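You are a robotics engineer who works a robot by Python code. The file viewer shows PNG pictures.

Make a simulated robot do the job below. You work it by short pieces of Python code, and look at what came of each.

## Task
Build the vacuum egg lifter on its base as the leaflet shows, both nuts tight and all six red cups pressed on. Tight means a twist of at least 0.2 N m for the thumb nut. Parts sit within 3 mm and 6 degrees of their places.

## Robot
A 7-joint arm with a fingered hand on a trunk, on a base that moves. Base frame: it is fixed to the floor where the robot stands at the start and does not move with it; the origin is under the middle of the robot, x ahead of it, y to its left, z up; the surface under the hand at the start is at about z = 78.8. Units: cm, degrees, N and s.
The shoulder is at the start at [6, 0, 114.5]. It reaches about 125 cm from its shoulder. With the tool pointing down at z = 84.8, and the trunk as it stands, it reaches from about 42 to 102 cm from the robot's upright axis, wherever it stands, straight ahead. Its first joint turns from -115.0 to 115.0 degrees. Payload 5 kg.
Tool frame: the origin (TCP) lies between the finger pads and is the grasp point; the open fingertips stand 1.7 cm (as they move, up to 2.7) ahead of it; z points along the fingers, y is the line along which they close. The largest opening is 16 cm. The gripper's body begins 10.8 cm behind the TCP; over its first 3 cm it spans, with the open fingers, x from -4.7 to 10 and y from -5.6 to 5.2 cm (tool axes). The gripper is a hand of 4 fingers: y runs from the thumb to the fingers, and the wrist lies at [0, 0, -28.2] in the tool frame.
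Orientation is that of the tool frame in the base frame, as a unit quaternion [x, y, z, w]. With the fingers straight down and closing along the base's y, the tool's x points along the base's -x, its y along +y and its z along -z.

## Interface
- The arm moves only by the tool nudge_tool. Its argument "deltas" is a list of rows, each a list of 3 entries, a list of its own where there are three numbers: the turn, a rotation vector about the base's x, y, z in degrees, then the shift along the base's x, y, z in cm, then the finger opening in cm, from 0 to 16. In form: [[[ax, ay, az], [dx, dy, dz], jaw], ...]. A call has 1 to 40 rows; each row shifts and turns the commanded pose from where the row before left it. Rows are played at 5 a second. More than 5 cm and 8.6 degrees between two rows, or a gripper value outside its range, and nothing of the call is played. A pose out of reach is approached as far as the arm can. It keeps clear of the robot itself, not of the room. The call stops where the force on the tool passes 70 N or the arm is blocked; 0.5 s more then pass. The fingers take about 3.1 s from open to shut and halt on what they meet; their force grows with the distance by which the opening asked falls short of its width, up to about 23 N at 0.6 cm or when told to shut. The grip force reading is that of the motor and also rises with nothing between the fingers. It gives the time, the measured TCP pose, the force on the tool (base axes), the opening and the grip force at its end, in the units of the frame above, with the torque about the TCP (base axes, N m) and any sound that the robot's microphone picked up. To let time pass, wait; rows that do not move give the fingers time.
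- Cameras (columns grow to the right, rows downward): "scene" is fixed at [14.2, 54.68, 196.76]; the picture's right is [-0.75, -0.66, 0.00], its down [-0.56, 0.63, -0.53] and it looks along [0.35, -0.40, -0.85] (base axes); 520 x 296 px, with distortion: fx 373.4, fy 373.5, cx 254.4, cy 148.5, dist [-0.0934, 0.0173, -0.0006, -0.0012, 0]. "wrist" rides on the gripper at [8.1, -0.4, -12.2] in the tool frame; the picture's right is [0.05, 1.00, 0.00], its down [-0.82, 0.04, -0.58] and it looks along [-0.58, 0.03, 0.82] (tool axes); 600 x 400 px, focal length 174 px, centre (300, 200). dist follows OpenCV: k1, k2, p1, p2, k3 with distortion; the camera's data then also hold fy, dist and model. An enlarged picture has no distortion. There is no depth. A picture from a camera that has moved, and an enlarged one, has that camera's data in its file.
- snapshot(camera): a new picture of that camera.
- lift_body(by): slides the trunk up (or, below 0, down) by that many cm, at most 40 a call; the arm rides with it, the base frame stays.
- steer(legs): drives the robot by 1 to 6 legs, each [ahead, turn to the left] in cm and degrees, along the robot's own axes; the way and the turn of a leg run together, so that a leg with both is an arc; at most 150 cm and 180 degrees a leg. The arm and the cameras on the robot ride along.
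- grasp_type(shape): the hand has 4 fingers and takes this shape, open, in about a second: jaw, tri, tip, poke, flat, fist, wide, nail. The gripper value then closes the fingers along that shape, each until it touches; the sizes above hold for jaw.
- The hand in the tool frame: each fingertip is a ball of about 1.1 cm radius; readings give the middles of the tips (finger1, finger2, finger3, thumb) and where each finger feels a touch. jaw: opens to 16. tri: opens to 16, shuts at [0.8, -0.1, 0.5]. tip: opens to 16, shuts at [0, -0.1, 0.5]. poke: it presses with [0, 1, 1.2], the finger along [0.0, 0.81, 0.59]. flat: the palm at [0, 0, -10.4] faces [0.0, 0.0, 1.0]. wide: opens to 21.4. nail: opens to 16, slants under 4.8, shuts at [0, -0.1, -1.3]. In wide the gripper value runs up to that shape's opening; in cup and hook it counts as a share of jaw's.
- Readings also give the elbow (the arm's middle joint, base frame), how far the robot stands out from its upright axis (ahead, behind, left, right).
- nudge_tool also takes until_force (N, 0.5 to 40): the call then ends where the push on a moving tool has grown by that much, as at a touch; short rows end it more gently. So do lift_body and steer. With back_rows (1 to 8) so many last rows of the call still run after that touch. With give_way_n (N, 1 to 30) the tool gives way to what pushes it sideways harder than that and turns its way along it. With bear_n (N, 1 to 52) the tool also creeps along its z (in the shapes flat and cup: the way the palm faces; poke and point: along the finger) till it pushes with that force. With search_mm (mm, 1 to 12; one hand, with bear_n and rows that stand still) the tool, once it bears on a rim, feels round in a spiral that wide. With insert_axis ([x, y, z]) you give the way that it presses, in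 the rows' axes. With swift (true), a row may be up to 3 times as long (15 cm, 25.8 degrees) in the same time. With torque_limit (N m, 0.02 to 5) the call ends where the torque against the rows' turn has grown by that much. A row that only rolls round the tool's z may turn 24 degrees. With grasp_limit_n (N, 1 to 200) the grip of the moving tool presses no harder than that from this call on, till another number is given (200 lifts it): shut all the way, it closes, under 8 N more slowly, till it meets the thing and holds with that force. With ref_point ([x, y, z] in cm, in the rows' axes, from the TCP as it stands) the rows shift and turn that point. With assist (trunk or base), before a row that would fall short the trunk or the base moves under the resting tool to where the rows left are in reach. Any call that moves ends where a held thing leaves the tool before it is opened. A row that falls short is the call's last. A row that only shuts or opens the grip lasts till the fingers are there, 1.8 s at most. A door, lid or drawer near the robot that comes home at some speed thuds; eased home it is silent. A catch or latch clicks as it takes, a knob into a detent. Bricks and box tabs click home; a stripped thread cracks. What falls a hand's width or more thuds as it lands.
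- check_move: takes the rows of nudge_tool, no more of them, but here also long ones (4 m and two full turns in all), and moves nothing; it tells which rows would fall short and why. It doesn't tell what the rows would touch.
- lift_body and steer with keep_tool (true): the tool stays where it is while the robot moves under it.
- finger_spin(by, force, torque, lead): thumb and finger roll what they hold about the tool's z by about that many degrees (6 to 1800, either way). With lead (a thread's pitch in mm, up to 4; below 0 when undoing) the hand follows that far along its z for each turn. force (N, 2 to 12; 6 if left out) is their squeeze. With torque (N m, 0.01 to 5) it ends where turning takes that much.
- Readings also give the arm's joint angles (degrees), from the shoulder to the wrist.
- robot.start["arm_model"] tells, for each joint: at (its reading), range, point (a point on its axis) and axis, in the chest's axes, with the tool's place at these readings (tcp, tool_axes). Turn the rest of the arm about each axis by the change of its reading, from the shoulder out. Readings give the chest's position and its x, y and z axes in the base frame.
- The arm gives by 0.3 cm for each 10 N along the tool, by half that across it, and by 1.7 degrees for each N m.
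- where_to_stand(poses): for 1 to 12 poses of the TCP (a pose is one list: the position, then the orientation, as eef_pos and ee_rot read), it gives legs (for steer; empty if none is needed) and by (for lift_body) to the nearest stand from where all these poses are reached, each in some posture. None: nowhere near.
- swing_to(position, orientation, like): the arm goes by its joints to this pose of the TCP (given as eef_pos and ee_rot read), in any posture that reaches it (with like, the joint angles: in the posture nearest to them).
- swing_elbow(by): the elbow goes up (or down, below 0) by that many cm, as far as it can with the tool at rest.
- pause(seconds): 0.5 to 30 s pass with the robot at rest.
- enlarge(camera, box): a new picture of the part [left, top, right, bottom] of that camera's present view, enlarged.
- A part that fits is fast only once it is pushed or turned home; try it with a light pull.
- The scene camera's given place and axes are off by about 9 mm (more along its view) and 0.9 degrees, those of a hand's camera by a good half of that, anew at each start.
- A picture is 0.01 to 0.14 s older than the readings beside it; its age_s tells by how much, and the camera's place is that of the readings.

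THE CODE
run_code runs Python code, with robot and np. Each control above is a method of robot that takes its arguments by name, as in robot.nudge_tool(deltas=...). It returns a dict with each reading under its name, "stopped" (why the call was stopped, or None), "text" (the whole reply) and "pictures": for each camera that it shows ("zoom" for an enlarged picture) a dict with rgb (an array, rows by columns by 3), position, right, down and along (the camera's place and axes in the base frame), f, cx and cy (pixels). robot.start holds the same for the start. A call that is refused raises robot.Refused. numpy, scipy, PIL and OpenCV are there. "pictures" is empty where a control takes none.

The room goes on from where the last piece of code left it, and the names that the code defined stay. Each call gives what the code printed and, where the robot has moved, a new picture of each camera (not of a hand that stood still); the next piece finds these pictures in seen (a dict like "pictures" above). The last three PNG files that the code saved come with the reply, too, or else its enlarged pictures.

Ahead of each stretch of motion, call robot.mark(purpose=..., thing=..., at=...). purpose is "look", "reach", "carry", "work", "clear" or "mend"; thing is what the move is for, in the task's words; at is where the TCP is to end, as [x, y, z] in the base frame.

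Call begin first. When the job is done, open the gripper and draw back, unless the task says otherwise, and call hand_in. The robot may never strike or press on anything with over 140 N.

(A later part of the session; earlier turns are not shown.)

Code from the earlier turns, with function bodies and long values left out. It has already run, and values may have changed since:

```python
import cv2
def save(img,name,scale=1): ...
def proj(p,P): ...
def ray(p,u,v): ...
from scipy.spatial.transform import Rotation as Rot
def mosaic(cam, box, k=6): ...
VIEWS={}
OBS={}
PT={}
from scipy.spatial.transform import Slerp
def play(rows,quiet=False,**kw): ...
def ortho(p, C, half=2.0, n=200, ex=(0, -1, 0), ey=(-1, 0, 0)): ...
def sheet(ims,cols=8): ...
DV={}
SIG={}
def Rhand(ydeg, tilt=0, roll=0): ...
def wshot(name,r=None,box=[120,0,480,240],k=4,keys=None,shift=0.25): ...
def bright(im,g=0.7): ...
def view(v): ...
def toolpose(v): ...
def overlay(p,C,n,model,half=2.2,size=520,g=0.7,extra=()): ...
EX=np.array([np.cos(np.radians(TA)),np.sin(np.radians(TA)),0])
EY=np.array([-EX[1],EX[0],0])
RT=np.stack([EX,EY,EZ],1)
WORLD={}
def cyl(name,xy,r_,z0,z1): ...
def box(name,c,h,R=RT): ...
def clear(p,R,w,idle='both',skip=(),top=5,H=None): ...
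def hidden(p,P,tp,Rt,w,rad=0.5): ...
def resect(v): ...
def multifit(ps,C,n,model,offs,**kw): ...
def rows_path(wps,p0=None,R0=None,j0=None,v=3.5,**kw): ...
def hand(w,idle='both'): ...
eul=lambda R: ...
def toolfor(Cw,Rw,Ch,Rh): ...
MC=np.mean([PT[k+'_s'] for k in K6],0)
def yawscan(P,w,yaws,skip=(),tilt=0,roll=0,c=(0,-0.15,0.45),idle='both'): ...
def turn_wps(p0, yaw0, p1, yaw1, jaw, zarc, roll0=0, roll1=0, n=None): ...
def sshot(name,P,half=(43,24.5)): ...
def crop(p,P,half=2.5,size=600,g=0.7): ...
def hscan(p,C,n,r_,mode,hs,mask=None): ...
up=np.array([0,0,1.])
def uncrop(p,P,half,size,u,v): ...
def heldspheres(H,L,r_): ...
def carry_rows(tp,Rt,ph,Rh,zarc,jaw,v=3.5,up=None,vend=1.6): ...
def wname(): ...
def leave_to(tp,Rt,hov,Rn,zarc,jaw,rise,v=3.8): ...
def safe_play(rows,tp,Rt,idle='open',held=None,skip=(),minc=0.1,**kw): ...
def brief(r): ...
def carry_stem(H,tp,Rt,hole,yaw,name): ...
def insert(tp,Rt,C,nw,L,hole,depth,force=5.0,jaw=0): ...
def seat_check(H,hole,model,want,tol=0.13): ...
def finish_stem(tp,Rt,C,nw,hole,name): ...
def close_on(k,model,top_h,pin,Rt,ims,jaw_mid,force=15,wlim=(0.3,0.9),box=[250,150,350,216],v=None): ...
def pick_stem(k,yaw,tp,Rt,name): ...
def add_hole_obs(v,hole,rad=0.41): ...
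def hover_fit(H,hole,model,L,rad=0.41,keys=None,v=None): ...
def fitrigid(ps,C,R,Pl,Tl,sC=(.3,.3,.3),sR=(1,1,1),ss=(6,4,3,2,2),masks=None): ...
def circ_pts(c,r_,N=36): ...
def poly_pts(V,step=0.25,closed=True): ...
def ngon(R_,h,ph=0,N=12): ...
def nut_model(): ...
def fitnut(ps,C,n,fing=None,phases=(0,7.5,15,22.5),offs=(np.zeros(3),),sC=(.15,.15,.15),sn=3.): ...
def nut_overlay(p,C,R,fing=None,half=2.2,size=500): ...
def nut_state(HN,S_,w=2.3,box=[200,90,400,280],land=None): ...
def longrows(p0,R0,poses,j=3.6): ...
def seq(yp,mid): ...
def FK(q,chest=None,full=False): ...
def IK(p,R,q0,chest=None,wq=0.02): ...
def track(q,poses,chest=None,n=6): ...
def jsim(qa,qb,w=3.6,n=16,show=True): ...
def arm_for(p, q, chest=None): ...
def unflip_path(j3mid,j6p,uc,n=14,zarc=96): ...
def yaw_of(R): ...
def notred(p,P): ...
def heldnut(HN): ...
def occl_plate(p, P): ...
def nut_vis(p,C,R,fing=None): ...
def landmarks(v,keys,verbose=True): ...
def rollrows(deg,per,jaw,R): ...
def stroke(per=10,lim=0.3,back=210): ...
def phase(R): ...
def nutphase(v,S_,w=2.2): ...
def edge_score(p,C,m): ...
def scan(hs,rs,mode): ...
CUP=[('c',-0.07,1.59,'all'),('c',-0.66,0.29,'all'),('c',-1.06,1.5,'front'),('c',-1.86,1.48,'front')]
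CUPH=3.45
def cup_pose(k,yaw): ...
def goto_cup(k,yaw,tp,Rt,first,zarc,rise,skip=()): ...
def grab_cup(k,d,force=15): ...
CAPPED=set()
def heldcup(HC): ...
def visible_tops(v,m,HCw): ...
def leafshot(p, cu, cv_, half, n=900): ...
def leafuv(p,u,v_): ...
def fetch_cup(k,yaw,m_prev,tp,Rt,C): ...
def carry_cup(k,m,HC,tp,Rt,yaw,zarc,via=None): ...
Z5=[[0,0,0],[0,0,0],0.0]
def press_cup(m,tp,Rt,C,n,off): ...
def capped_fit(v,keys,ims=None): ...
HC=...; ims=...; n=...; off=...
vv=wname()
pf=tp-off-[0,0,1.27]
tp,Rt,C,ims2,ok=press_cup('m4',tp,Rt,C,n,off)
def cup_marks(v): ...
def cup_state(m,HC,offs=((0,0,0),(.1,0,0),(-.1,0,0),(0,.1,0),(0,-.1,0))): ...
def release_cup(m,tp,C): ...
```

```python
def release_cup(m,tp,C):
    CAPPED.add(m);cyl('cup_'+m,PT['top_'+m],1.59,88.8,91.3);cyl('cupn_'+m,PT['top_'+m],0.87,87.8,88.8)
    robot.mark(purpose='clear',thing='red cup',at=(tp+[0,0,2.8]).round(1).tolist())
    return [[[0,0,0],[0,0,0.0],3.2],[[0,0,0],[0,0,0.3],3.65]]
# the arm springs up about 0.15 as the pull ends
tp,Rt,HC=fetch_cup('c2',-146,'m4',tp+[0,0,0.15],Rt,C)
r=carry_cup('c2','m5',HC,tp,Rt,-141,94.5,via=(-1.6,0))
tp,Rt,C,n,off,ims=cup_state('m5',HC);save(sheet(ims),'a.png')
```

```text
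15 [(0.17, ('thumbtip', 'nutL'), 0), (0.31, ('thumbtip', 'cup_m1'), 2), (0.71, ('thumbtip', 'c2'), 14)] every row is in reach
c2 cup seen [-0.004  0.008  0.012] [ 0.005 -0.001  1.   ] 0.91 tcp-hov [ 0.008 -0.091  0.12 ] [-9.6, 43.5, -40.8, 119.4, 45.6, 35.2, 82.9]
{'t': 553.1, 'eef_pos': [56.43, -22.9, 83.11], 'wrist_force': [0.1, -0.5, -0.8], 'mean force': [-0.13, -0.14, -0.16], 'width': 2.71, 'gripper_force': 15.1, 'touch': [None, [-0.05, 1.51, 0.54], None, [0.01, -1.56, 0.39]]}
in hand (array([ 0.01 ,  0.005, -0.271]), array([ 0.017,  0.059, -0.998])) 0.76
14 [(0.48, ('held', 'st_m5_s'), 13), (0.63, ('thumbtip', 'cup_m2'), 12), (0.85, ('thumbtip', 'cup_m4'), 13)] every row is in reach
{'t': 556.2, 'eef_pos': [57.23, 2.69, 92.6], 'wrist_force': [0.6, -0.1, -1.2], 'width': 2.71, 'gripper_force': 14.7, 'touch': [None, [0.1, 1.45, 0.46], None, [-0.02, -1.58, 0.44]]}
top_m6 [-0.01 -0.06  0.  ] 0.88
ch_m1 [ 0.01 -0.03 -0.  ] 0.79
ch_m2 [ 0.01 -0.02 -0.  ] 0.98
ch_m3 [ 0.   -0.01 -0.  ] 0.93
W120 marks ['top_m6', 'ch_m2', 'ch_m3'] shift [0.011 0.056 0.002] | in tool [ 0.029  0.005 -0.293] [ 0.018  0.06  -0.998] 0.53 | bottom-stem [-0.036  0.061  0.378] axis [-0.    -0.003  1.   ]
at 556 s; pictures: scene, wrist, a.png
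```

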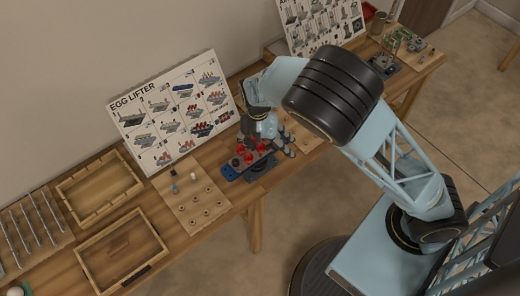

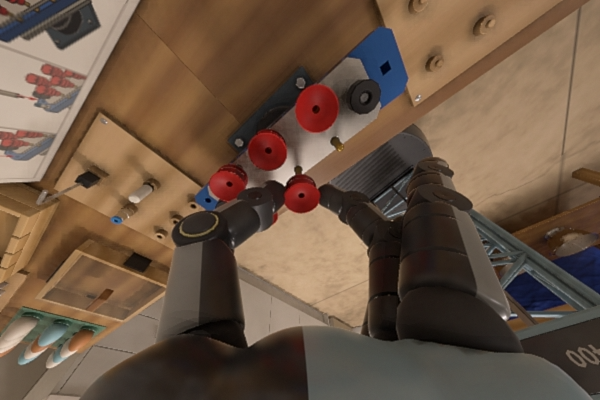

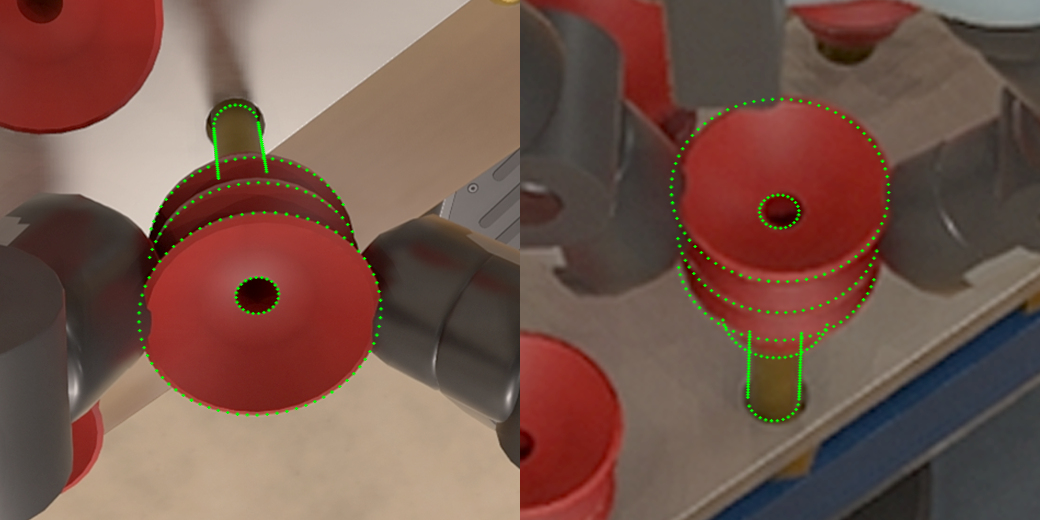

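```python
tp,Rt,C,ims2,ok=press_cup('m5',tp,Rt,C,n,off);print(ok);save(sheet(ims2),'b.png')
if ok:
    tp,Rt,HC=fetch_cup('c3',-141,'m5',tp+[0,0,0.15],Rt,C)
    r=carry_cup('c3','m6',HC,tp,Rt,-141,94.2,via=(-1.0,0))
    tp,Rt,C,n,off,ims=cup_state('m6',HC);save(sheet(ims),'a.png')
```

```text
slid on 0.89 [0.5, 0.9, -0.2]
STOPPED: stopped in row 9: the force on the tool changed by as much as was asked; the commanded pose now lies on the row's line, as far along as the tool got
pressed 1.26 [-0.2, -0.1, 4.5] None True
pull [0.38, 0.35, -5.57] rose -0.14
top_m6 [-0.06  0.08  0.  ] 0.89
ch_m1 [-0.02 -0.06 -0.  ] 0.77
ch_m2 [-0.01 -0.02 -0.  ] 0.61
ch_m3 [-0.01  0.01 -0.  ] 0.46
W121 marks ['top_m6'] shift [ 0.027 -0.081 -0.028] | in tool [ 0.057  0.048 -0.346] [ 0.017  0.058 -0.998] 0.63 | bottom-stem [-0.004 -0.051 -1.297] axis [ 0.001 -0.002  1.   ]
True
15 [(0.33, ('thumbtip', 'cup_m2'), 3), (0.38, ('thumbtip', 'cup_m1'), 1), (0.38, ('thumbtip', 'cup_m4'), 1)] every row is in reach
c3 cup seen [ 0.105  0.03  -0.078] [ 0.003 -0.002  1.   ] 0.91 tcp-hov [0.115 0.075 0.024] [-3.3, 43.9, -40.0, 117.5, 44.6, 35.6, 74.0]
{'t': 567.9, 'eef_pos': [55.45, -28.46, 83.05], 'wrist_force': [0.6, 0.1, -0.3], 'mean force': [0.22, -0.12, -0.03], 'width': 2.63, 'gripper_force': 14.8, 'touch': [None, [-0.08, 1.37, 0.48], None, [0.04, -1.61, 0.37]]}
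in hand (array([-0.064, -0.034, -0.187]), array([ 0.01 ,  0.046, -0.999])) 0.73
14 [(0.48, ('held', 'st_m6_s'), 13), (0.56, ('thumbtip', 'cup_m3'), 12), (0.95, ('idle1', 'g1'), 0)] every row is in reach
{'t': 571.2, 'eef_pos': [56.27, -2.3, 92.92], 'wrist_force': [0.1, -0.3, -0.6], 'width': 2.58, 'gripper_force': 15.7, 'touch': [None, [-0.02, 1.36, 0.51], None, [0.04, -1.62, 0.47]]}
ch_m2 [-0.01 -0.09  0.  ] 0.77
ch_m3 [-0.02 -0.08 -0.  ] 0.99
W124 marks ['ch_m3'] shift [0.015 0.065 0.02 ] | in tool [-0.066 -0.028 -0.178] [ 0.012  0.047 -0.999] 0.63 | bottom-stem [-0.116  0.058  0.552] axis [ 0.    -0.005  1.   ]
at 571 s; pictures: scene, wrist, b.png, a.png
```

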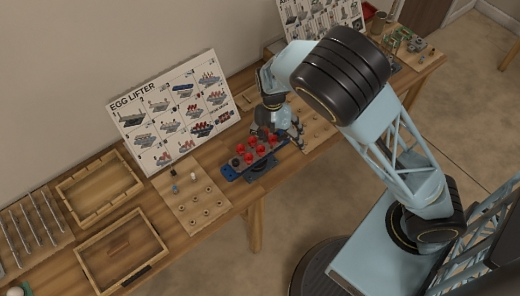

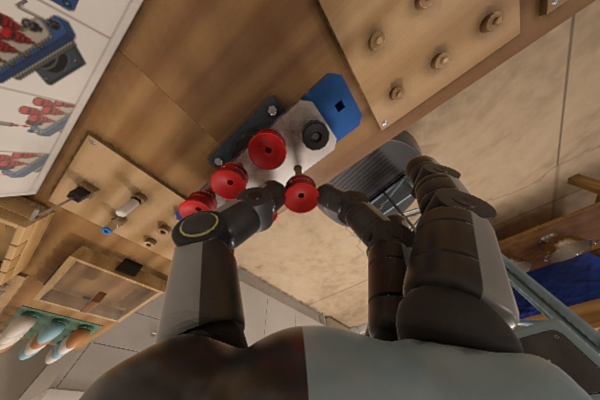

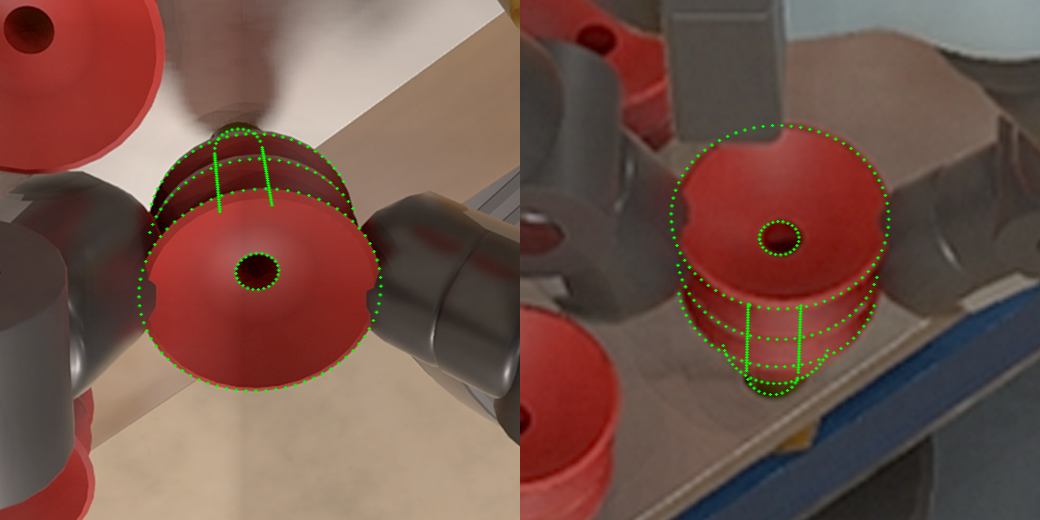

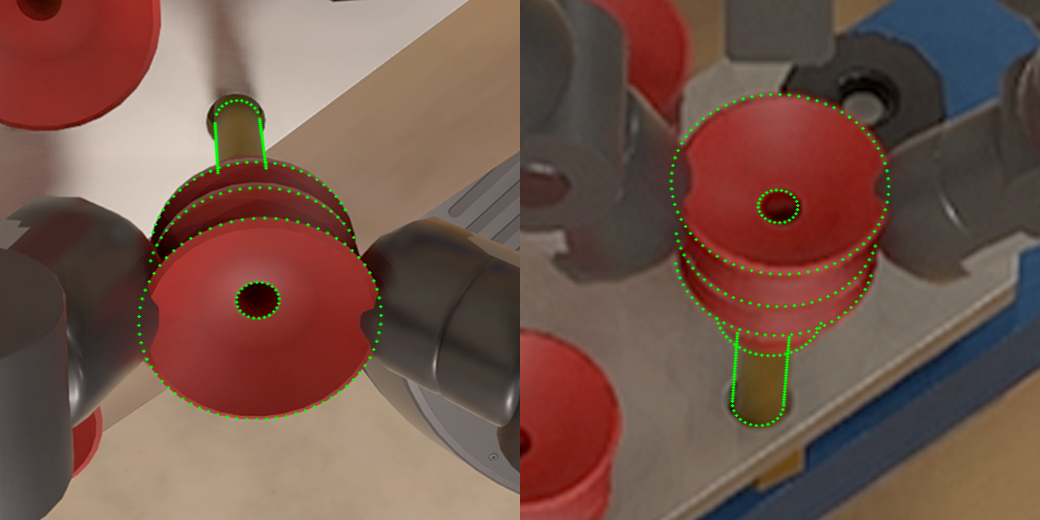

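```python
tp,Rt,C,ims2,ok=press_cup('m6',tp,Rt,C,n,off);print(ok);save(sheet(ims2),'b.png')
print({k:WORLD[k] for k in ('lever','leverarm','sil','fit','ltray')})
sl6=sshot('Slev',np.array([76,25,82.]))
save(bright(sl6['rgb'],0.7),'a.png',2)
```

```text
slid on 1.03 [-0.4, -0.6, 0.4]
STOPPED: stopped in row 8: the force on the tool changed by as much as was asked; the commanded pose now lies on the row's line, as far along as the tool got
pressed 1.24 [-0.6, 0.8, 3.0] None True
pull [-0.18, -0.39, -4.63] rose -0.01
ch_m2 [-0.11 -0.04  0.  ] 0.75
ch_m3 [-0.12 -0.07  0.  ] 0.75
W125 marks [] shift [0. 0. 0.] | in tool [-0.069  0.01  -0.164] [ 0.013  0.046 -0.999] 0.56 | bottom-stem [-0.121 -0.056 -1.195] axis [ 0.004 -0.006  1.   ]
True
{'lever': ('cyl', array([77.848, 25.163]), 1.2, 78.8, 81.6), 'leverarm': ('box', array([77.586, 23.686, 84.5  ]), array([0.2, 1.7, 2.2]), array([[ 0.985,  0.175,  0.   ],
       [-0.175,  0.985,  0.   ],
       [ 0.   ,  0.   ,  1.   ]])), 'sil': ('cyl', array([71.046, 21.941]), 0.7, 78.8, 83.65), 'fit': ('cyl', array([72.466, 29.372]), 0.8, 78.8, 82.45), 'ltray': ('box', array([68.415, 26.23 , 78.55 ]), array([13.055,  8.638,  0.25 ]), array([[ 0.985,  0.175,  0.   ],
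       [-0.175,  0.985,  0.   ],
       [ 0.   ,  0.   ,  1.   ]]))}
at 576 s; pictures: scene, wrist, b.png, a.png
```

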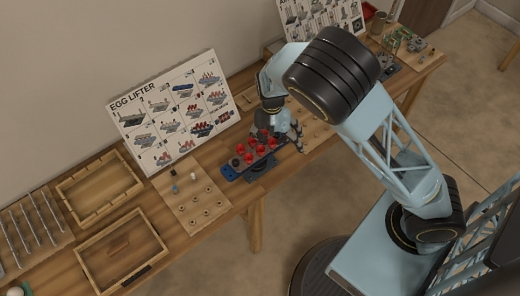

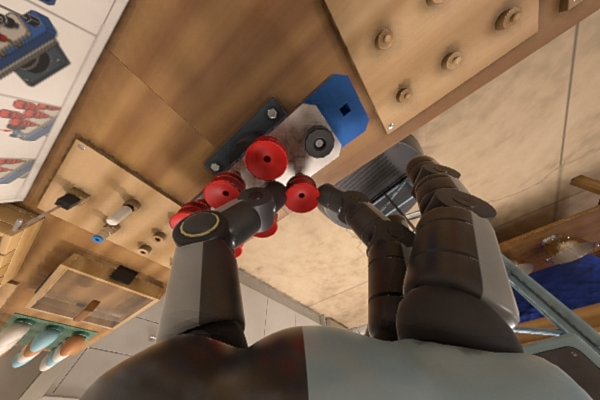

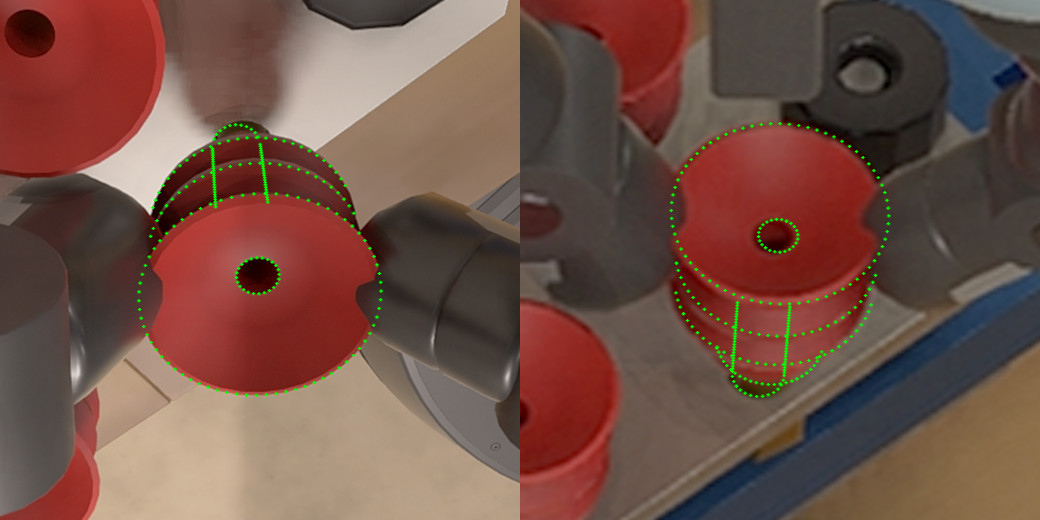

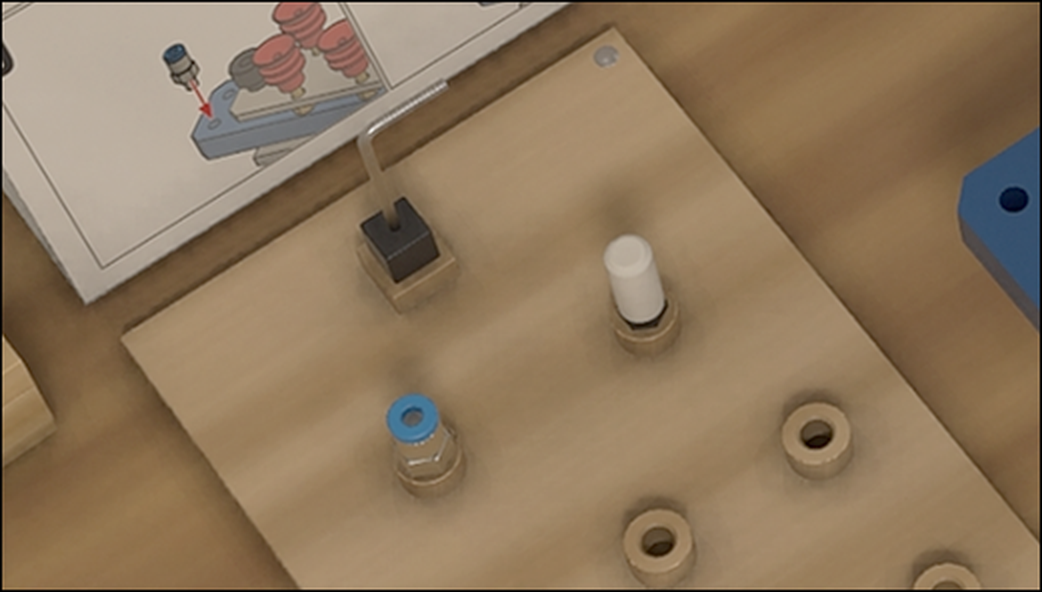

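```python
vv=wname();pw=wshot(vv,box=[0,130,200,300],k=6);print(vv)
L0=np.array([77.85,25.16,81.5])
cands=[]
for k in VIEWS:
    p_=view(k);d_=L0-p_['position']
    if d_@p_['along']<3: continue
    uv=proj(p_,[L0,L0+[0,0,5],L0-[0,0,2]]);sc=p_['f']/(d_@p_['along'])
    if (uv[:,0]>20).all() and (uv[:,0]<p_['rgb'].shape[1]-20).all() and (uv[:,1]>20).all() and (uv[:,1]<p_['rgb'].shape[0]-20).all(): cands.append((round(sc),k,round(float(np.degrees(np.arctan2(-d_[1],-d_[0])))),round(float(np.degrees(np.arcsin(-d_[2]/np.linalg.norm(d_)))))))
print(sorted(cands,reverse=True))
ks=[c[1] for c in sorted(cands,reverse=True)[:7]]+['Slev']
ims=[]
for k in ks:
    im=crop(view(k),L0+[0,-.5,1.5],5,480,g=0.6).copy();cv2.putText(im,k,(5,20),0,.7,(0,255,0),2);ims.append(im)
save(sheet(ims,4),'a.png')
```

```text
W126
[(41, 'W126', -115, 31), (26, 'W67', -119, 33), (24, 'W14', -133, 7), (23, 'W85', -118, 24), (18, 'W0', -119, 28), (17, 'Slev', 155, 59), (17, 'S28', 155, 59), (17, 'S18', 155, 59), (17, 'S0', 155, 59), (16, 'W15', -133, -1)]
at 576 s; pictures: a.png
```

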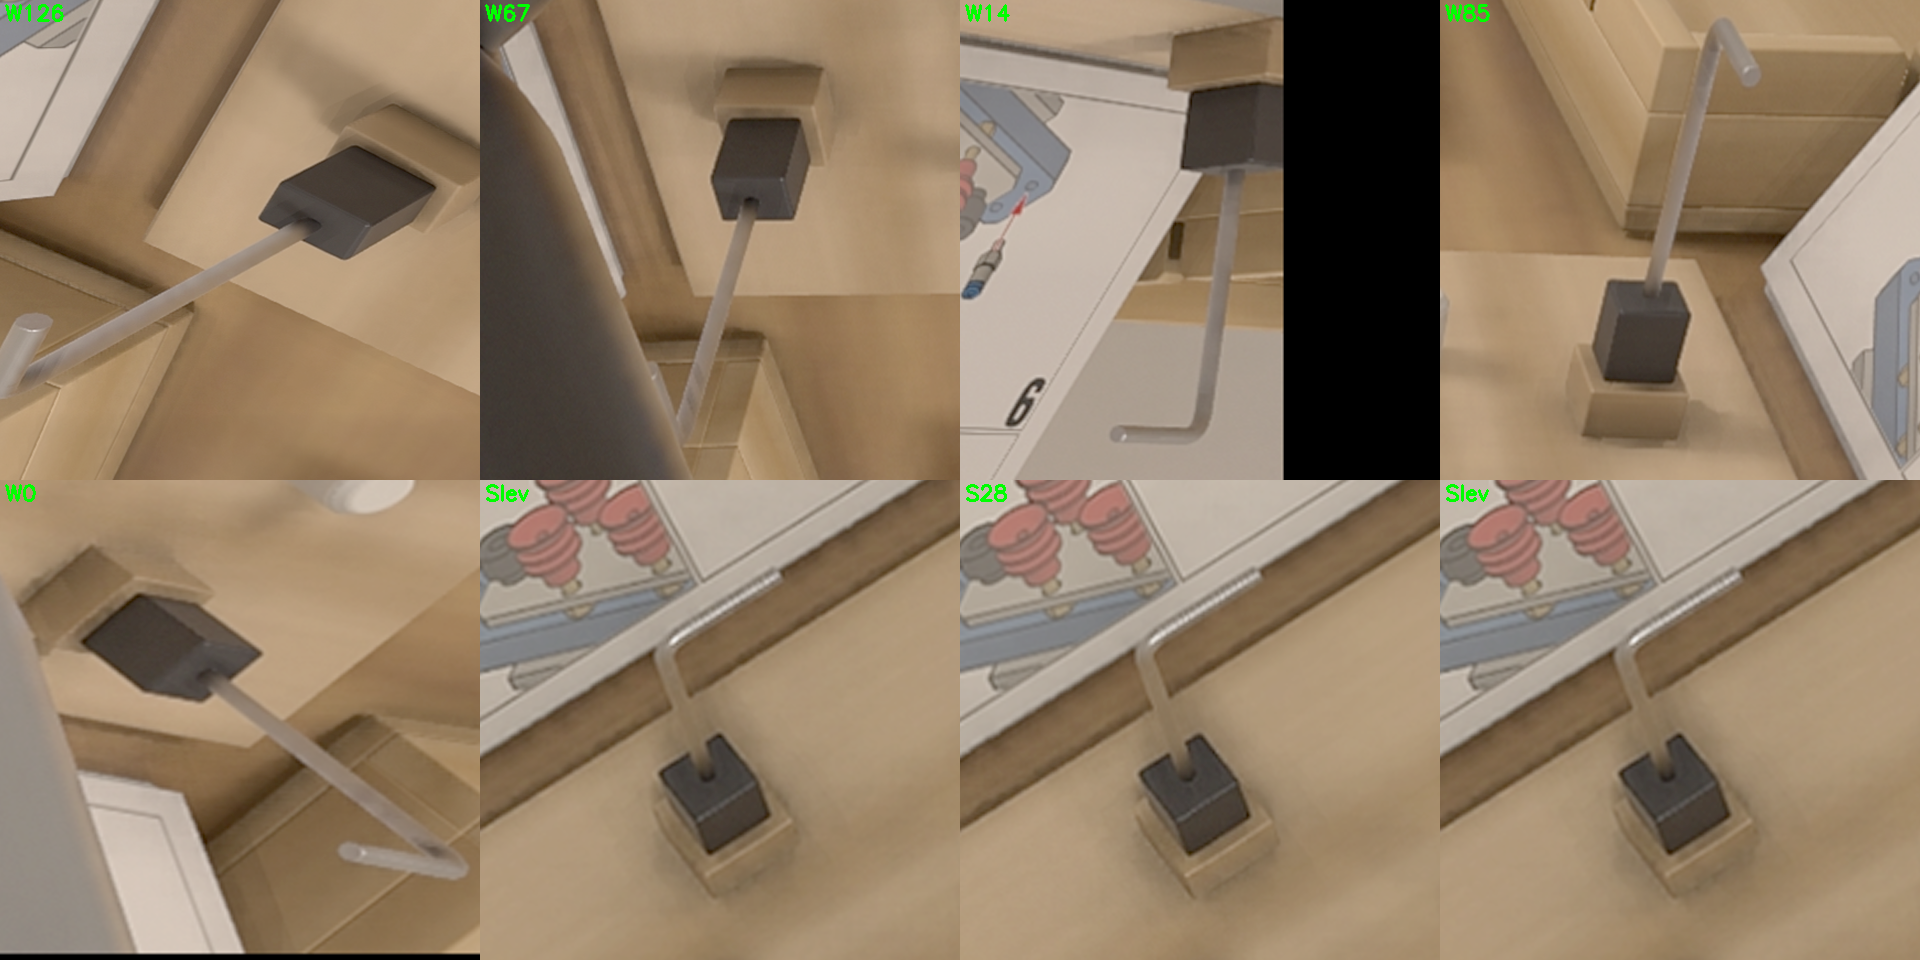

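```python
def cropuv(p,P,half,size,x,y):
    c=proj(p,P)[0];hp=half*p['f']/((np.array(P)-p['position'])@p['along']);s_=size/(2*hp);return c+(np.array([x,y])+.5-size/2)/s_
def tri2(ob,P,half,size):
    A=np.zeros((3,3));b=np.zeros(3);L=[]
    for k,(x,y) in ob.items():
        p_=view(k);d_=ray(p_,*cropuv(p_,P,half,size,x,y));d_=d_/np.linalg.norm(d_);M_=np.eye(3)-np.outer(d_,d_);A+=M_;b+=M_@p_['position'];L.append((M_,p_['position']))
    X=np.linalg.solve(A,b);return X,max(np.linalg.norm(M_@(X-o_)) for M_,o_ in L)
Pc=L0+[0,-.5,1.5]
ob={'foot':{'W126':(303,228),'W67':(270,203),'W85':(215,293),'W0':(208,199),'Slev':(226,292)},
 'tip':{'W126':(33,323),'W85':(311,75),'W0':(350,371),'Slev':(300,94),'W14':(159,434)},
 'bend':{'Slev':(186,166),'W85':(277,28),'W0':(460,388)},
 'mm':{'W126':(367,227),'W85':(163,311),'W0':(207,166),'W67':(320,180),'Slev':(277,303)},
 'pm':{'W126':(280,186),'W85':(250,313),'W0':(145,210),'W67':(232,180),'Slev':(241,254)},
 'mp':{'W126':(346,258),'W85':(169,281),'W0':(262,173),'W67':(315,218),'Slev':(216,340)},
 'bmm':{'W126':(435,186),'W85':(163,381),'W0':(141,113),'W67':(320,119),'Slev':(288,335)}}
T_={k:tri2(o,Pc,5,480) for k,o in ob.items()}
for k,(X,e) in T_.items(): print(k,X,(X-T_['foot'][0])@RT,round(e,2))
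# the leaflet's step 8 and the view from above
for k in ('W6','W14'):
    pass
pl=view(vv);M2=mosaic('wrist',[0,0,200,140],k=6);save(bright(M2['rgb'],0.9),'b.png')
```

```text
foot [77.869 25.354 81.68 ] [0. 0. 0.] 0.13
tip [77.316 22.589 86.993] [-0.061 -2.819  5.313] 0.09
bend [77.82  25.232 86.868] [-0.027 -0.129  5.188] 0.08
mm [76.809 24.826 81.579] [-0.952 -0.705 -0.1  ] 0.28
pm [78.399 24.503 81.573] [ 0.67  -0.745 -0.107] 0.08
mp [77.223 26.224 81.518] [-0.789  0.743 -0.161] 0.09
bmm [76.962 24.78  80.035] [-0.793 -0.724 -1.645] 0.08
at 576 s; pictures: b.png
```

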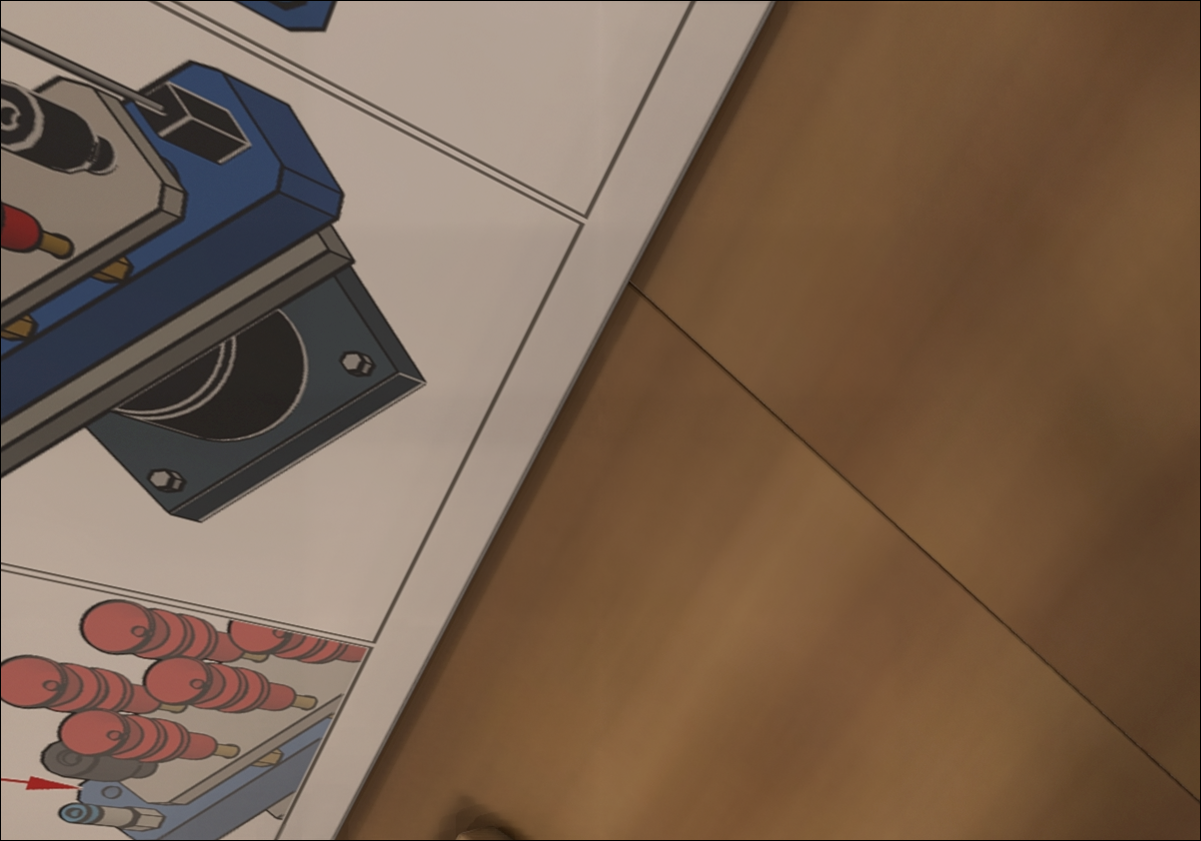

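```python
SQ=np.r_[(MC-12.3*EY)[:2],85.53]
def sqpts(h,z=0.,step=0.05,m=0.08):
    P=[];T=[]
    for a in np.arange(-h+m,h-m+1e-6,step):
        P+=[[a,h,z],[a,-h,z],[h,a,z],[-h,a,z]];T+=[[1,0,0],[1,0,0],[0,1,0],[0,1,0]]
    return np.array(P,float),np.array(T,float)
SP,ST=sqpts(0.425);ims=[]
for k in ('W87','W86','W85','W107','W108','W111','W112','W120','W124','W125','W89','W93'):
    p_=view(k);uv=proj(p_,SQ)[0]
    if not(30<uv[0]<p_['rgb'].shape[1]-30 and 30<uv[1]<p_['rgb'].shape[0]-30): continue
    C_,R_,q=fitrigid([p_],SQ,RT,SP,ST,sC=(.3,.3,.002),sR=(.01,.01,3),ss=(6,4,3,2))
    print(k,np.round((C_-MC)@RT,3),round(float(np.degrees(np.arctan2(R_[1,0],R_[0,0]))),1),round(q,2),k in DV)
    im=bright(ortho(p_,SQ,1.0,240,ex=EX,ey=-EY),0.6).copy();cv2.rectangle(im,(69,69),(171,171),(0,255,0),1);cv2.putText(im,k,(4,16),0,.5,(255,255,0),1);ims.append(im)
save(sheet(ims,6),'a.png')
LV=np.array([77.83,25.34,81.6])
box('lever',LV-[0,0,.8],(.75,.75,.8));box('levsock',LV-[0,0,2.2],(1.05,1.05,.6));cyl('levwire',LV,0.18,81.6,87.2);box('leverarm',LV-1.45*EY+[0,0,5.35],(.18,1.5,.18))
PINL=np.array([0,-0.1,0.52]);Rl=Rhand(169.9,0,3);pl_=LV-[0,0,.35]-Rl@PINL
print(pl_,clear(pl_,Rl,2.6,'open',top=6),clear(pl_,Rl,1.3,'both',skip=('lever',),top=6))
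pt_=SQ+[0,0,1.25]-Rl@PINL;cyl('cup_m6',PT['top_m6'],1.59,88.8,91.3)
print(pt_,clear(pt_,Rl,1.3,'both',top=6))
print(robot.check_move(deltas=longrows(tp,Rt,[(tp+[0,0,4],Rt),(np.array([70,10,95.]),Rhand(-170,0,3)),(pl_+[0,0,8],Rl),(pl_,Rl),(pl_+[0,0,8],Rl),(pt_+[5,0,8],Rl),(pt_,Rl)]))['text'])
```

```text
W87 [ -0.031 -12.416   0.006] -11.1 0.48 True
W86 [ -0.033 -12.252   0.006] -10.3 0.88 True
W85 [ -0.041 -12.334   0.006] -9.9 1.0 True
W111 [ -0.056 -12.259   0.006] -10.5 1.0 True
W112 [ -0.032 -12.298   0.006] -10.4 1.0 True
W120 [ -0.029 -12.242   0.006] -10.3 1.0 True
W124 [ -0.04  -12.257   0.006] -10.4 1.0 True
W125 [  0.109 -12.36    0.006] -10.6 0.61 False
W93 [ -0.024 -12.23    0.006] -10.1 0.75 False
[77.758 25.353 81.775] [(0.33, 'thumbtip', 'lever'), (0.35, 'fingertip', 'lever'), (0.5, 'thumbtip', 'levsock'), (0.68, 'fingertip', 'levsock'), (0.93, 'fingertip', 'levwire'), (0.93, 'thumbtip', 'levwire')] [(0.12, 'thumbtip', 'levsock'), (0.29, 'fingertip', 'levwire'), (0.29, 'thumbtip', 'levwire'), (0.32, 'fingertip', 'levsock'), (1.0, 'thumbtip', 'ltray'), (1.26, 'idle3', 'fit')]
[57.244 -9.905 87.305] [(-0.19, 'thumbtip', 'man'), (0.24, 'fingertip', 'man'), (0.69, 'thumbtip', 'plate'), (0.91, 'fingertip', 'plate'), (1.41, 'thumbtip', 'nutR'), (1.55, 'thumbtip', 'bossB')]
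every row is in reach
fingertips at the last pose, as now bent (base frame): [[47.4, -11.1, 87.5], [55.1, -9.4, 86.9], [48.5, -5.2, 87.5], [59.7, -10.3, 86.9]]
at 576 s; pictures: scene, wrist, a.png
```

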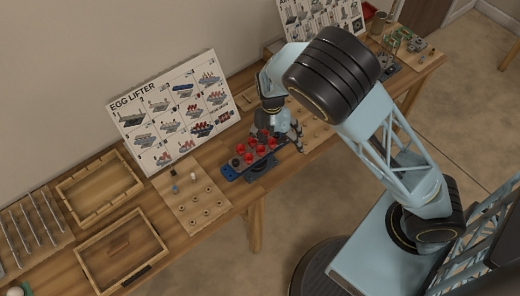

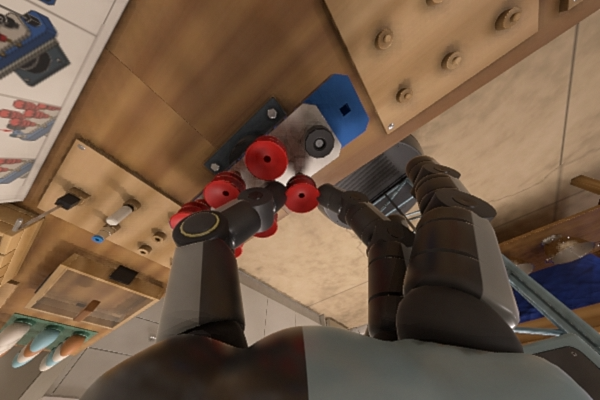

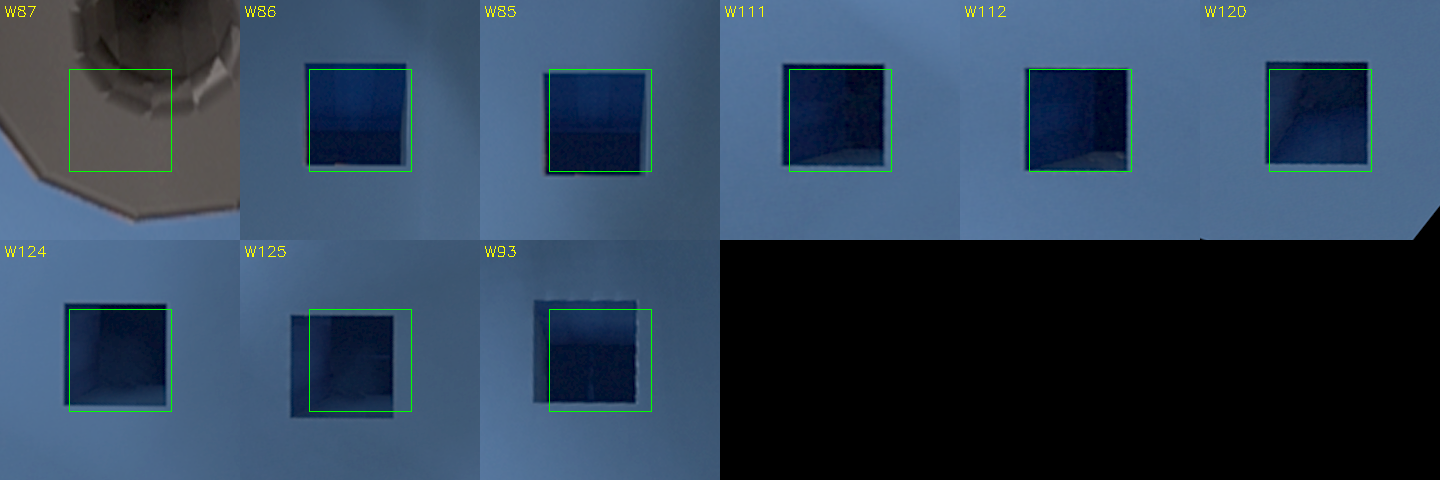

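```python
SQ=np.r_[(MC-12.27*EY-0.04*EX)[:2],85.53];PT['msq_s']=SQ
first=release_cup('m6',tp,C);t1=tp+[0,0,0.45]
Rl=Rhand(169.8,0,2.5);pl_=LV-[0,0,.33]-Rl@PINL;hov=pl_+[0,0,2.1]
sl_=Slerp([0,1],Rot.from_matrix([Rt,Rl]))
W_=[(t1+[0,0,2.7],Rt,3.65,2.2),(np.array([61.5,2.5,95.2]),sl_(.3).as_matrix(),3.3),(pl_-6*EY-2.5*EX+[0,0,10.5],sl_(.92).as_matrix(),3.0),(pl_-2.8*EY+[0,0,8.0],Rl,3.0),(pl_-0.4*EY+[0,0,4.0],Rl,2.8,2.5),(hov,Rl,2.7,1.5)]
rows=first+rows_path(W_,p0=t1,R0=Rt,j0=3.65,v=3.8,round_=0.2)
robot.mark(purpose='reach',thing='sensor with wire',at=pl_.round(1).tolist())
r=safe_play(rows,tp+[0,0,.15],Rt,'open',skip=('cup_m6',),minc=0.1);brief(r);print(r['joint angles'])
v=wname();p=wshot(v,box=[230,110,370,300],k=6);tp,Rt=toolpose(v);s=sshot('S'+v[1:],tp)
def lever_model(h=0.75,H=1.6,wl=5.35,al=2.8,wr=0.17):
    parts=[]
    sq=lambda z:[[h,h,z],[-h,h,z],[-h,-h,z],[h,-h,z]]
    parts.append(('top',)+poly_pts(sq(0),0.08));parts.append(('bot',)+poly_pts(sq(-H),0.08))
    for a in sq(0): parts.append(('edge',)+poly_pts([np.array(a)+[0,0,-.1],np.array(a)+[0,0,-H+.1]],0.1,closed=False))
    return np.vstack([a[1] for a in parts]),np.vstack([a[2] for a in parts]),np.concatenate([[a[0]]*len(a[1]) for a in parts])
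def lever_pts(p,C,R,fing=None,h=0.74,H=1.6,wl=5.3,al=2.8,wr=0.175):
    LP,LT,LK=lever_model(h,H);cam=(p['position']-C)@R;P=[];T=[]
    for Q,t_,k in zip(LP,LT,LK):
        V=(cam-Q)/np.linalg.norm(cam-Q);L=Q+V*np.linspace(0.06,3,30)[:,None]
        if ((np.abs(L[:,:2]).max(1)<h-0.02)&(L[:,2]<-0.02)&(L[:,2]>-H+0.02)).any(): continue
        P.append(Q);T.append(t_)
    for a,b in (([0,0,.3],[0,0,wl-.5]),([0,-.5,wl],[0,-al+.1,wl])):
        a=np.array(a,float);b=np.array(b,float);t_=(b-a)/np.linalg.norm(b-a)
        for u in np.linspace(0,1,25):
            Q=a+(b-a)*u;w_=np.cross(t_,cam-Q);w_/=np.linalg.norm(w_);P+=[Q+wr*w_,Q-wr*w_];T+=[t_,t_]
    P=np.array(P);T=np.array(T);k=np.ones(len(P),bool)
    if fing is not None:
        tp_,Rt_,w=fing;Hh=hand(w,'both');A=np.vstack([Hh[n_] for n_ in Hh if n_ not in('cam','wrist') or p['cam']=='scene']);Cs=tp_+A[:,:3]@Rt_.T;Pw=C+P@R.T
        for i in range(len(P)):
            d=Pw[i]-p['position'];L=np.linalg.norm(d);d/=L;t=np.clip((Cs-p['position'])@d,0,L)
            if (np.linalg.norm(Cs-p['position']-t[:,None]*d,axis=1)<A[:,3]*0.92).any(): k[i]=False
    uv=proj(p,C+P@R.T);k&=(uv[:,0]>12)&(uv[:,1]>12)&(uv[:,0]<p['rgb'].shape[1]-12)&(uv[:,1]<p['rgb'].shape[0]-12)
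    return P[k],T[k]
def fitlever(ps,C,R,fing,offs=(np.zeros(3),),sC=(.2,.2,.15),sR=(2,2,3),**kw):
    best=None
    for o in offs:
        sets=[lever_pts(p_,C+o,R,fing,**kw) for p_ in ps];P=np.vstack([a for a,_ in sets]);T=np.vstack([b for _,b in sets]);own=np.concatenate([[i]*len(a) for i,(a,_) in enumerate(sets)])
        res=fitrigid(ps,C+o,R,P,T,sC=sC,sR=sR,ss=(6,4,3,2),masks=[(lambda P_,k=(own==i):k) for i in range(len(ps))])
        if best is None or res[2]>best[2]: best=res
    return best
def lever_overlay(p,C,R,fing,half=4.5,size=700,dz=2.0,extra=None):
    c=C+R[:,2]*dz;im=crop(p,c,half,size,g=0.55).copy();P,_=lever_pts(p,C,R,fing);Pw=C+P@R.T
    uv0=proj(p,c)[0];hp=half*p['f']/((c-p['position'])@p['along']);s_=size/(2*hp)
    for Q,col in ((Pw,(0,255,0)),)+(((extra,(255,255,0)),) if extra is not None else ()):
        for q in (proj(p,Q)-uv0)*s_+size/2-.5: cv2.circle(im,(int(round(q[0]*8)),int(round(q[1]*8))),7,col,-1,cv2.LINE_AA,3)
    return im
fing=(tp,Rt,2.6)
C,R,q=fitlever([p,s],LV,RT,fing,offs=[np.array([a,b,0]) for a in (-.12,0,.12) for b in (-.12,0,.12)])
print(C,C-LV,eul(R@RT.T) if 0 else np.degrees(Rot.from_matrix(R@RT.T).as_rotvec()),q,'tcp-hov',tp-hov)
save(sheet([lever_overlay(p,C,R,fing),lever_overlay(s,C,R,fing)]),'a.png')
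```

```text
17 [(0.35, ('thumbtip', 'cup_m3'), 1), (0.53, ('thumbtip', 'cup_m5'), 1), (0.6, ('thumbtip', 'cup_m2'), 1)] every row is in reach
{'t': 580.7, 'eef_pos': [77.81, 25.65, 83.73], 'wrist_force': [0.6, 0.6, 0.2], 'width': 2.57, 'gripper_force': 0.0}
[-51.3, 67.5, -56.0, 83.7, 59.9, 64.5, 172.5]
[77.896 25.105 82.138] [ 0.066 -0.235  0.538] [ 2.075 -0.364  0.028] 0.6185185185185185 tcp-hov [ 0.071  0.203 -0.102]
at 581 s; pictures: scene, wrist, a.png
```

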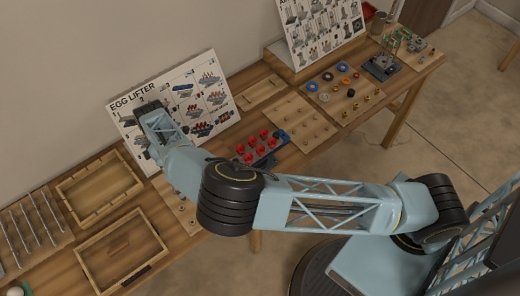

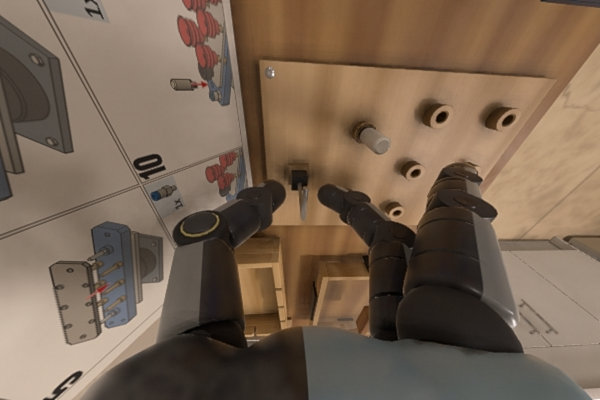

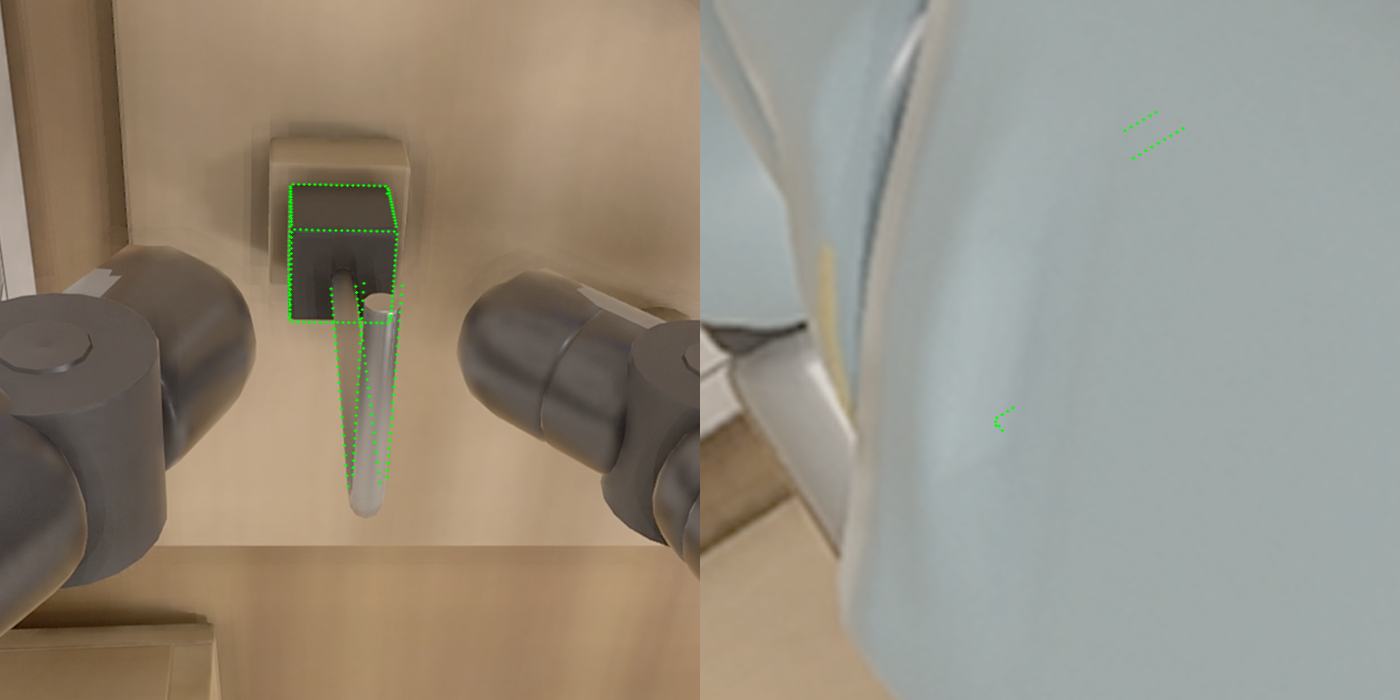

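```python
print(yaw_of(Rt),Rt[:,2])
old=[view(k) for k in ('W126','W67','W85','Slev')]
res=[]
for h in (0.74,0.77,0.8):
  for H in (1.6,1.7):
    C_,R_,q=fitlever([p]+old,LV+[0,0,H-1.6],RT,None,sC=(.2,.2,.02),sR=(.5,.5,2),h=h,H=H,wl=5.35)
    C1,R1,q1=fitlever([p],LV+[0,0,H-1.6],RT,fing,offs=[np.array([a,b,0]) for a in (-.1,.1) for b in (-.1,.1)],sC=(.2,.2,.005),sR=(.3,.3,2),h=h,H=H,wl=5.35)
    print(h,H,C_,round(q,2),'| here',C1,np.degrees(Rot.from_matrix(R1@RT.T).as_rotvec()),round(q1,2));res.append((q1,h,H,C1,R1))
q1,h_,H_,C,R=max(res,key=lambda a:a[0])
lever_pts.__defaults__=(None,h_,H_,5.35,2.8,0.175)
save(sheet([lever_overlay(p,C,R,fing),lever_overlay(view('W126'),C,R,None)]),'a.png')
```

```text
169.75479160730114 [-0.045  0.008 -0.999]
0.74 1.6 [77.839 25.419 81.546] 0.51 | here [77.927 25.41  81.602] [-0.33  -0.3    0.156] 0.59
0.74 1.7 [77.822 25.396 81.57 ] 0.49 | here [77.923 25.395 81.701] [ 0.315 -0.278  0.094] 0.57
0.77 1.6 [77.824 25.432 81.536] 0.46 | here [77.911 25.387 81.602] [-1.183 -0.029  0.269] 0.72
0.77 1.7 [77.828 25.394 81.608] 0.45 | here [77.912 25.349 81.698] [ 0.069 -0.198  0.095] 0.72
0.8 1.6 [77.869 25.41  81.521] 0.4 | here [77.911 25.45  81.599] [ 0.7   -0.142 -0.219] 0.63
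0.8 1.7 [77.868 25.372 81.57 ] 0.41 | here [77.879 25.302 81.701] [-1.998  0.473  0.23 ] 0.68
at 581 s; pictures: a.png
```

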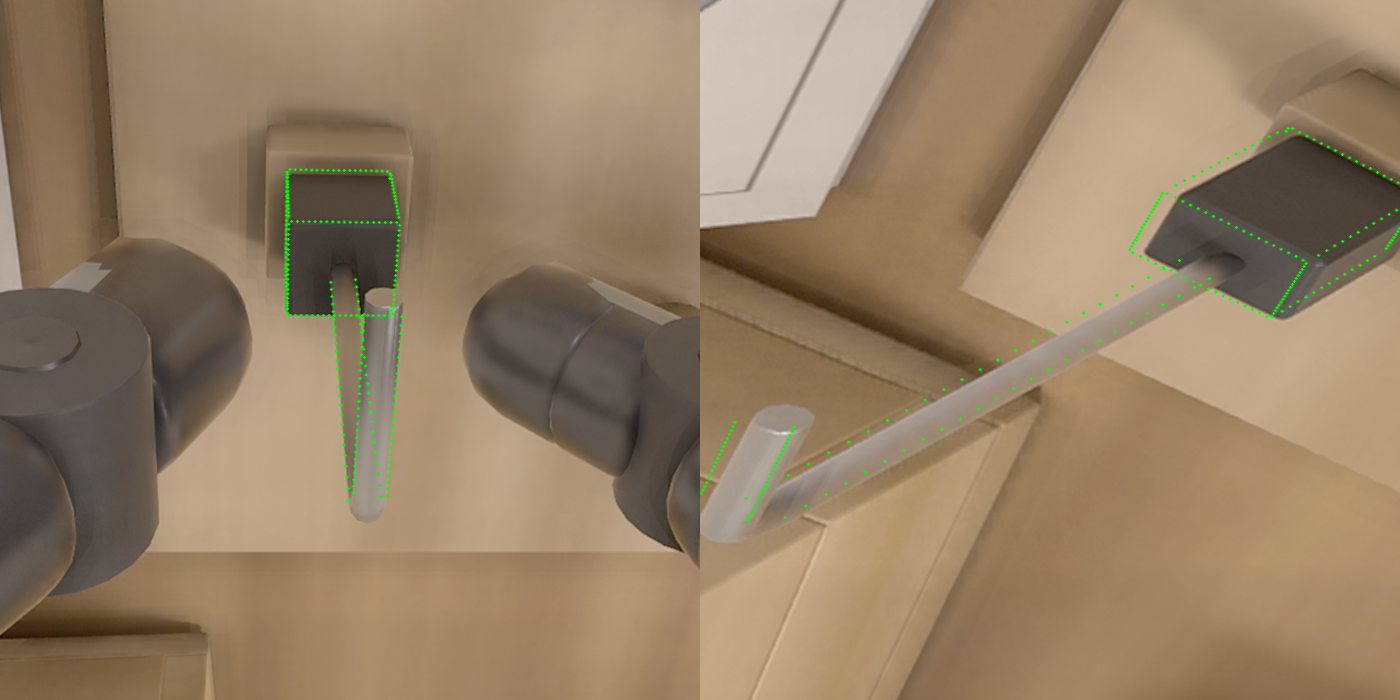

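```python
lever_pts.__defaults__=(None,0.78,1.6,5.35,2.8,0.175)
LVm=np.array([77.91,25.37,81.62]);d=LVm-[0,0,0.36]-Rt@PINL-tp;print(d)
r=play([[[0,0,0],[float(d[0]),float(d[1]),float(d[2]*0.4)],2.6],[[0,0,0],[0,0,float(d[2]*0.25)],2.5],[[0,0,0],[0,0,float(d[2]*0.2)],2.4],[[0,0,0],[0,0,float(d[2]*0.15)],2.3]],quiet=True,until_force=3);brief(r)
v=wname();p=wshot(v,box=[250,150,350,290],k=6);tp,Rt=toolpose(v);fing=(tp,Rt,2.3)
C,R,q=fitlever([p],LVm,RT,fing,offs=[np.array([a,b,0]) for a in (-.1,.1) for b in (-.1,.1)],sC=(.2,.2,.05),sR=(.5,.5,2));print((C-tp)@Rt,q,C)
ims=[lever_overlay(p,C,R,fing,4,600)]
e=(C-tp)@Rt
if abs(e[0])<0.25 and abs(e[1]+0.1)<0.25 and not r['stopped']:
    r=play([Z5],quiet=True,grasp_limit_n=15);brief(r)
    v=wname();p=wshot(v,box=[250,150,350,290],k=6);tp,Rt=toolpose(v);fing=(tp,Rt,1.5)
    C,R,q=fitlever([p],C,R,fing,offs=[np.array([a,b,0]) for a in (-.1,.1) for b in (-.1,.1)],sC=(.2,.2,.05),sR=(1,1,2));print((C-tp)@Rt,q,C,np.degrees(Rot.from_matrix(R@RT.T).as_rotvec()))
    ims.append(lever_overlay(p,C,R,fing,4,600))
save(sheet(ims),'a.png')
```

```text
[ 0.01  -0.173 -2.008]
{'t': 582.2, 'eef_pos': [77.87, 25.39, 81.71], 'wrist_force': [-0.3, 0.4, -1.0], 'width': 2.19, 'gripper_force': 0.0}
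[-0.095 -0.005  0.242] 0.7109375 [77.816 25.318 81.557]
{'t': 583.5, 'eef_pos': [77.87, 25.41, 81.7], 'wrist_force': [0.3, -0.4, -0.2], 'mean force': [0.31, 0.08, 0.24], 'width': 1.23, 'gripper_force': 14.9, 'touch': [None, [-0.04, 0.82, 0.49], None, [-0.02, -0.8, 0.47]]}
[-0.083 -0.077  0.204] 0.6103286384976526 [77.89  25.312 81.582] [-1.772  0.739  0.093]
at 583 s; pictures: scene, wrist, a.png
```

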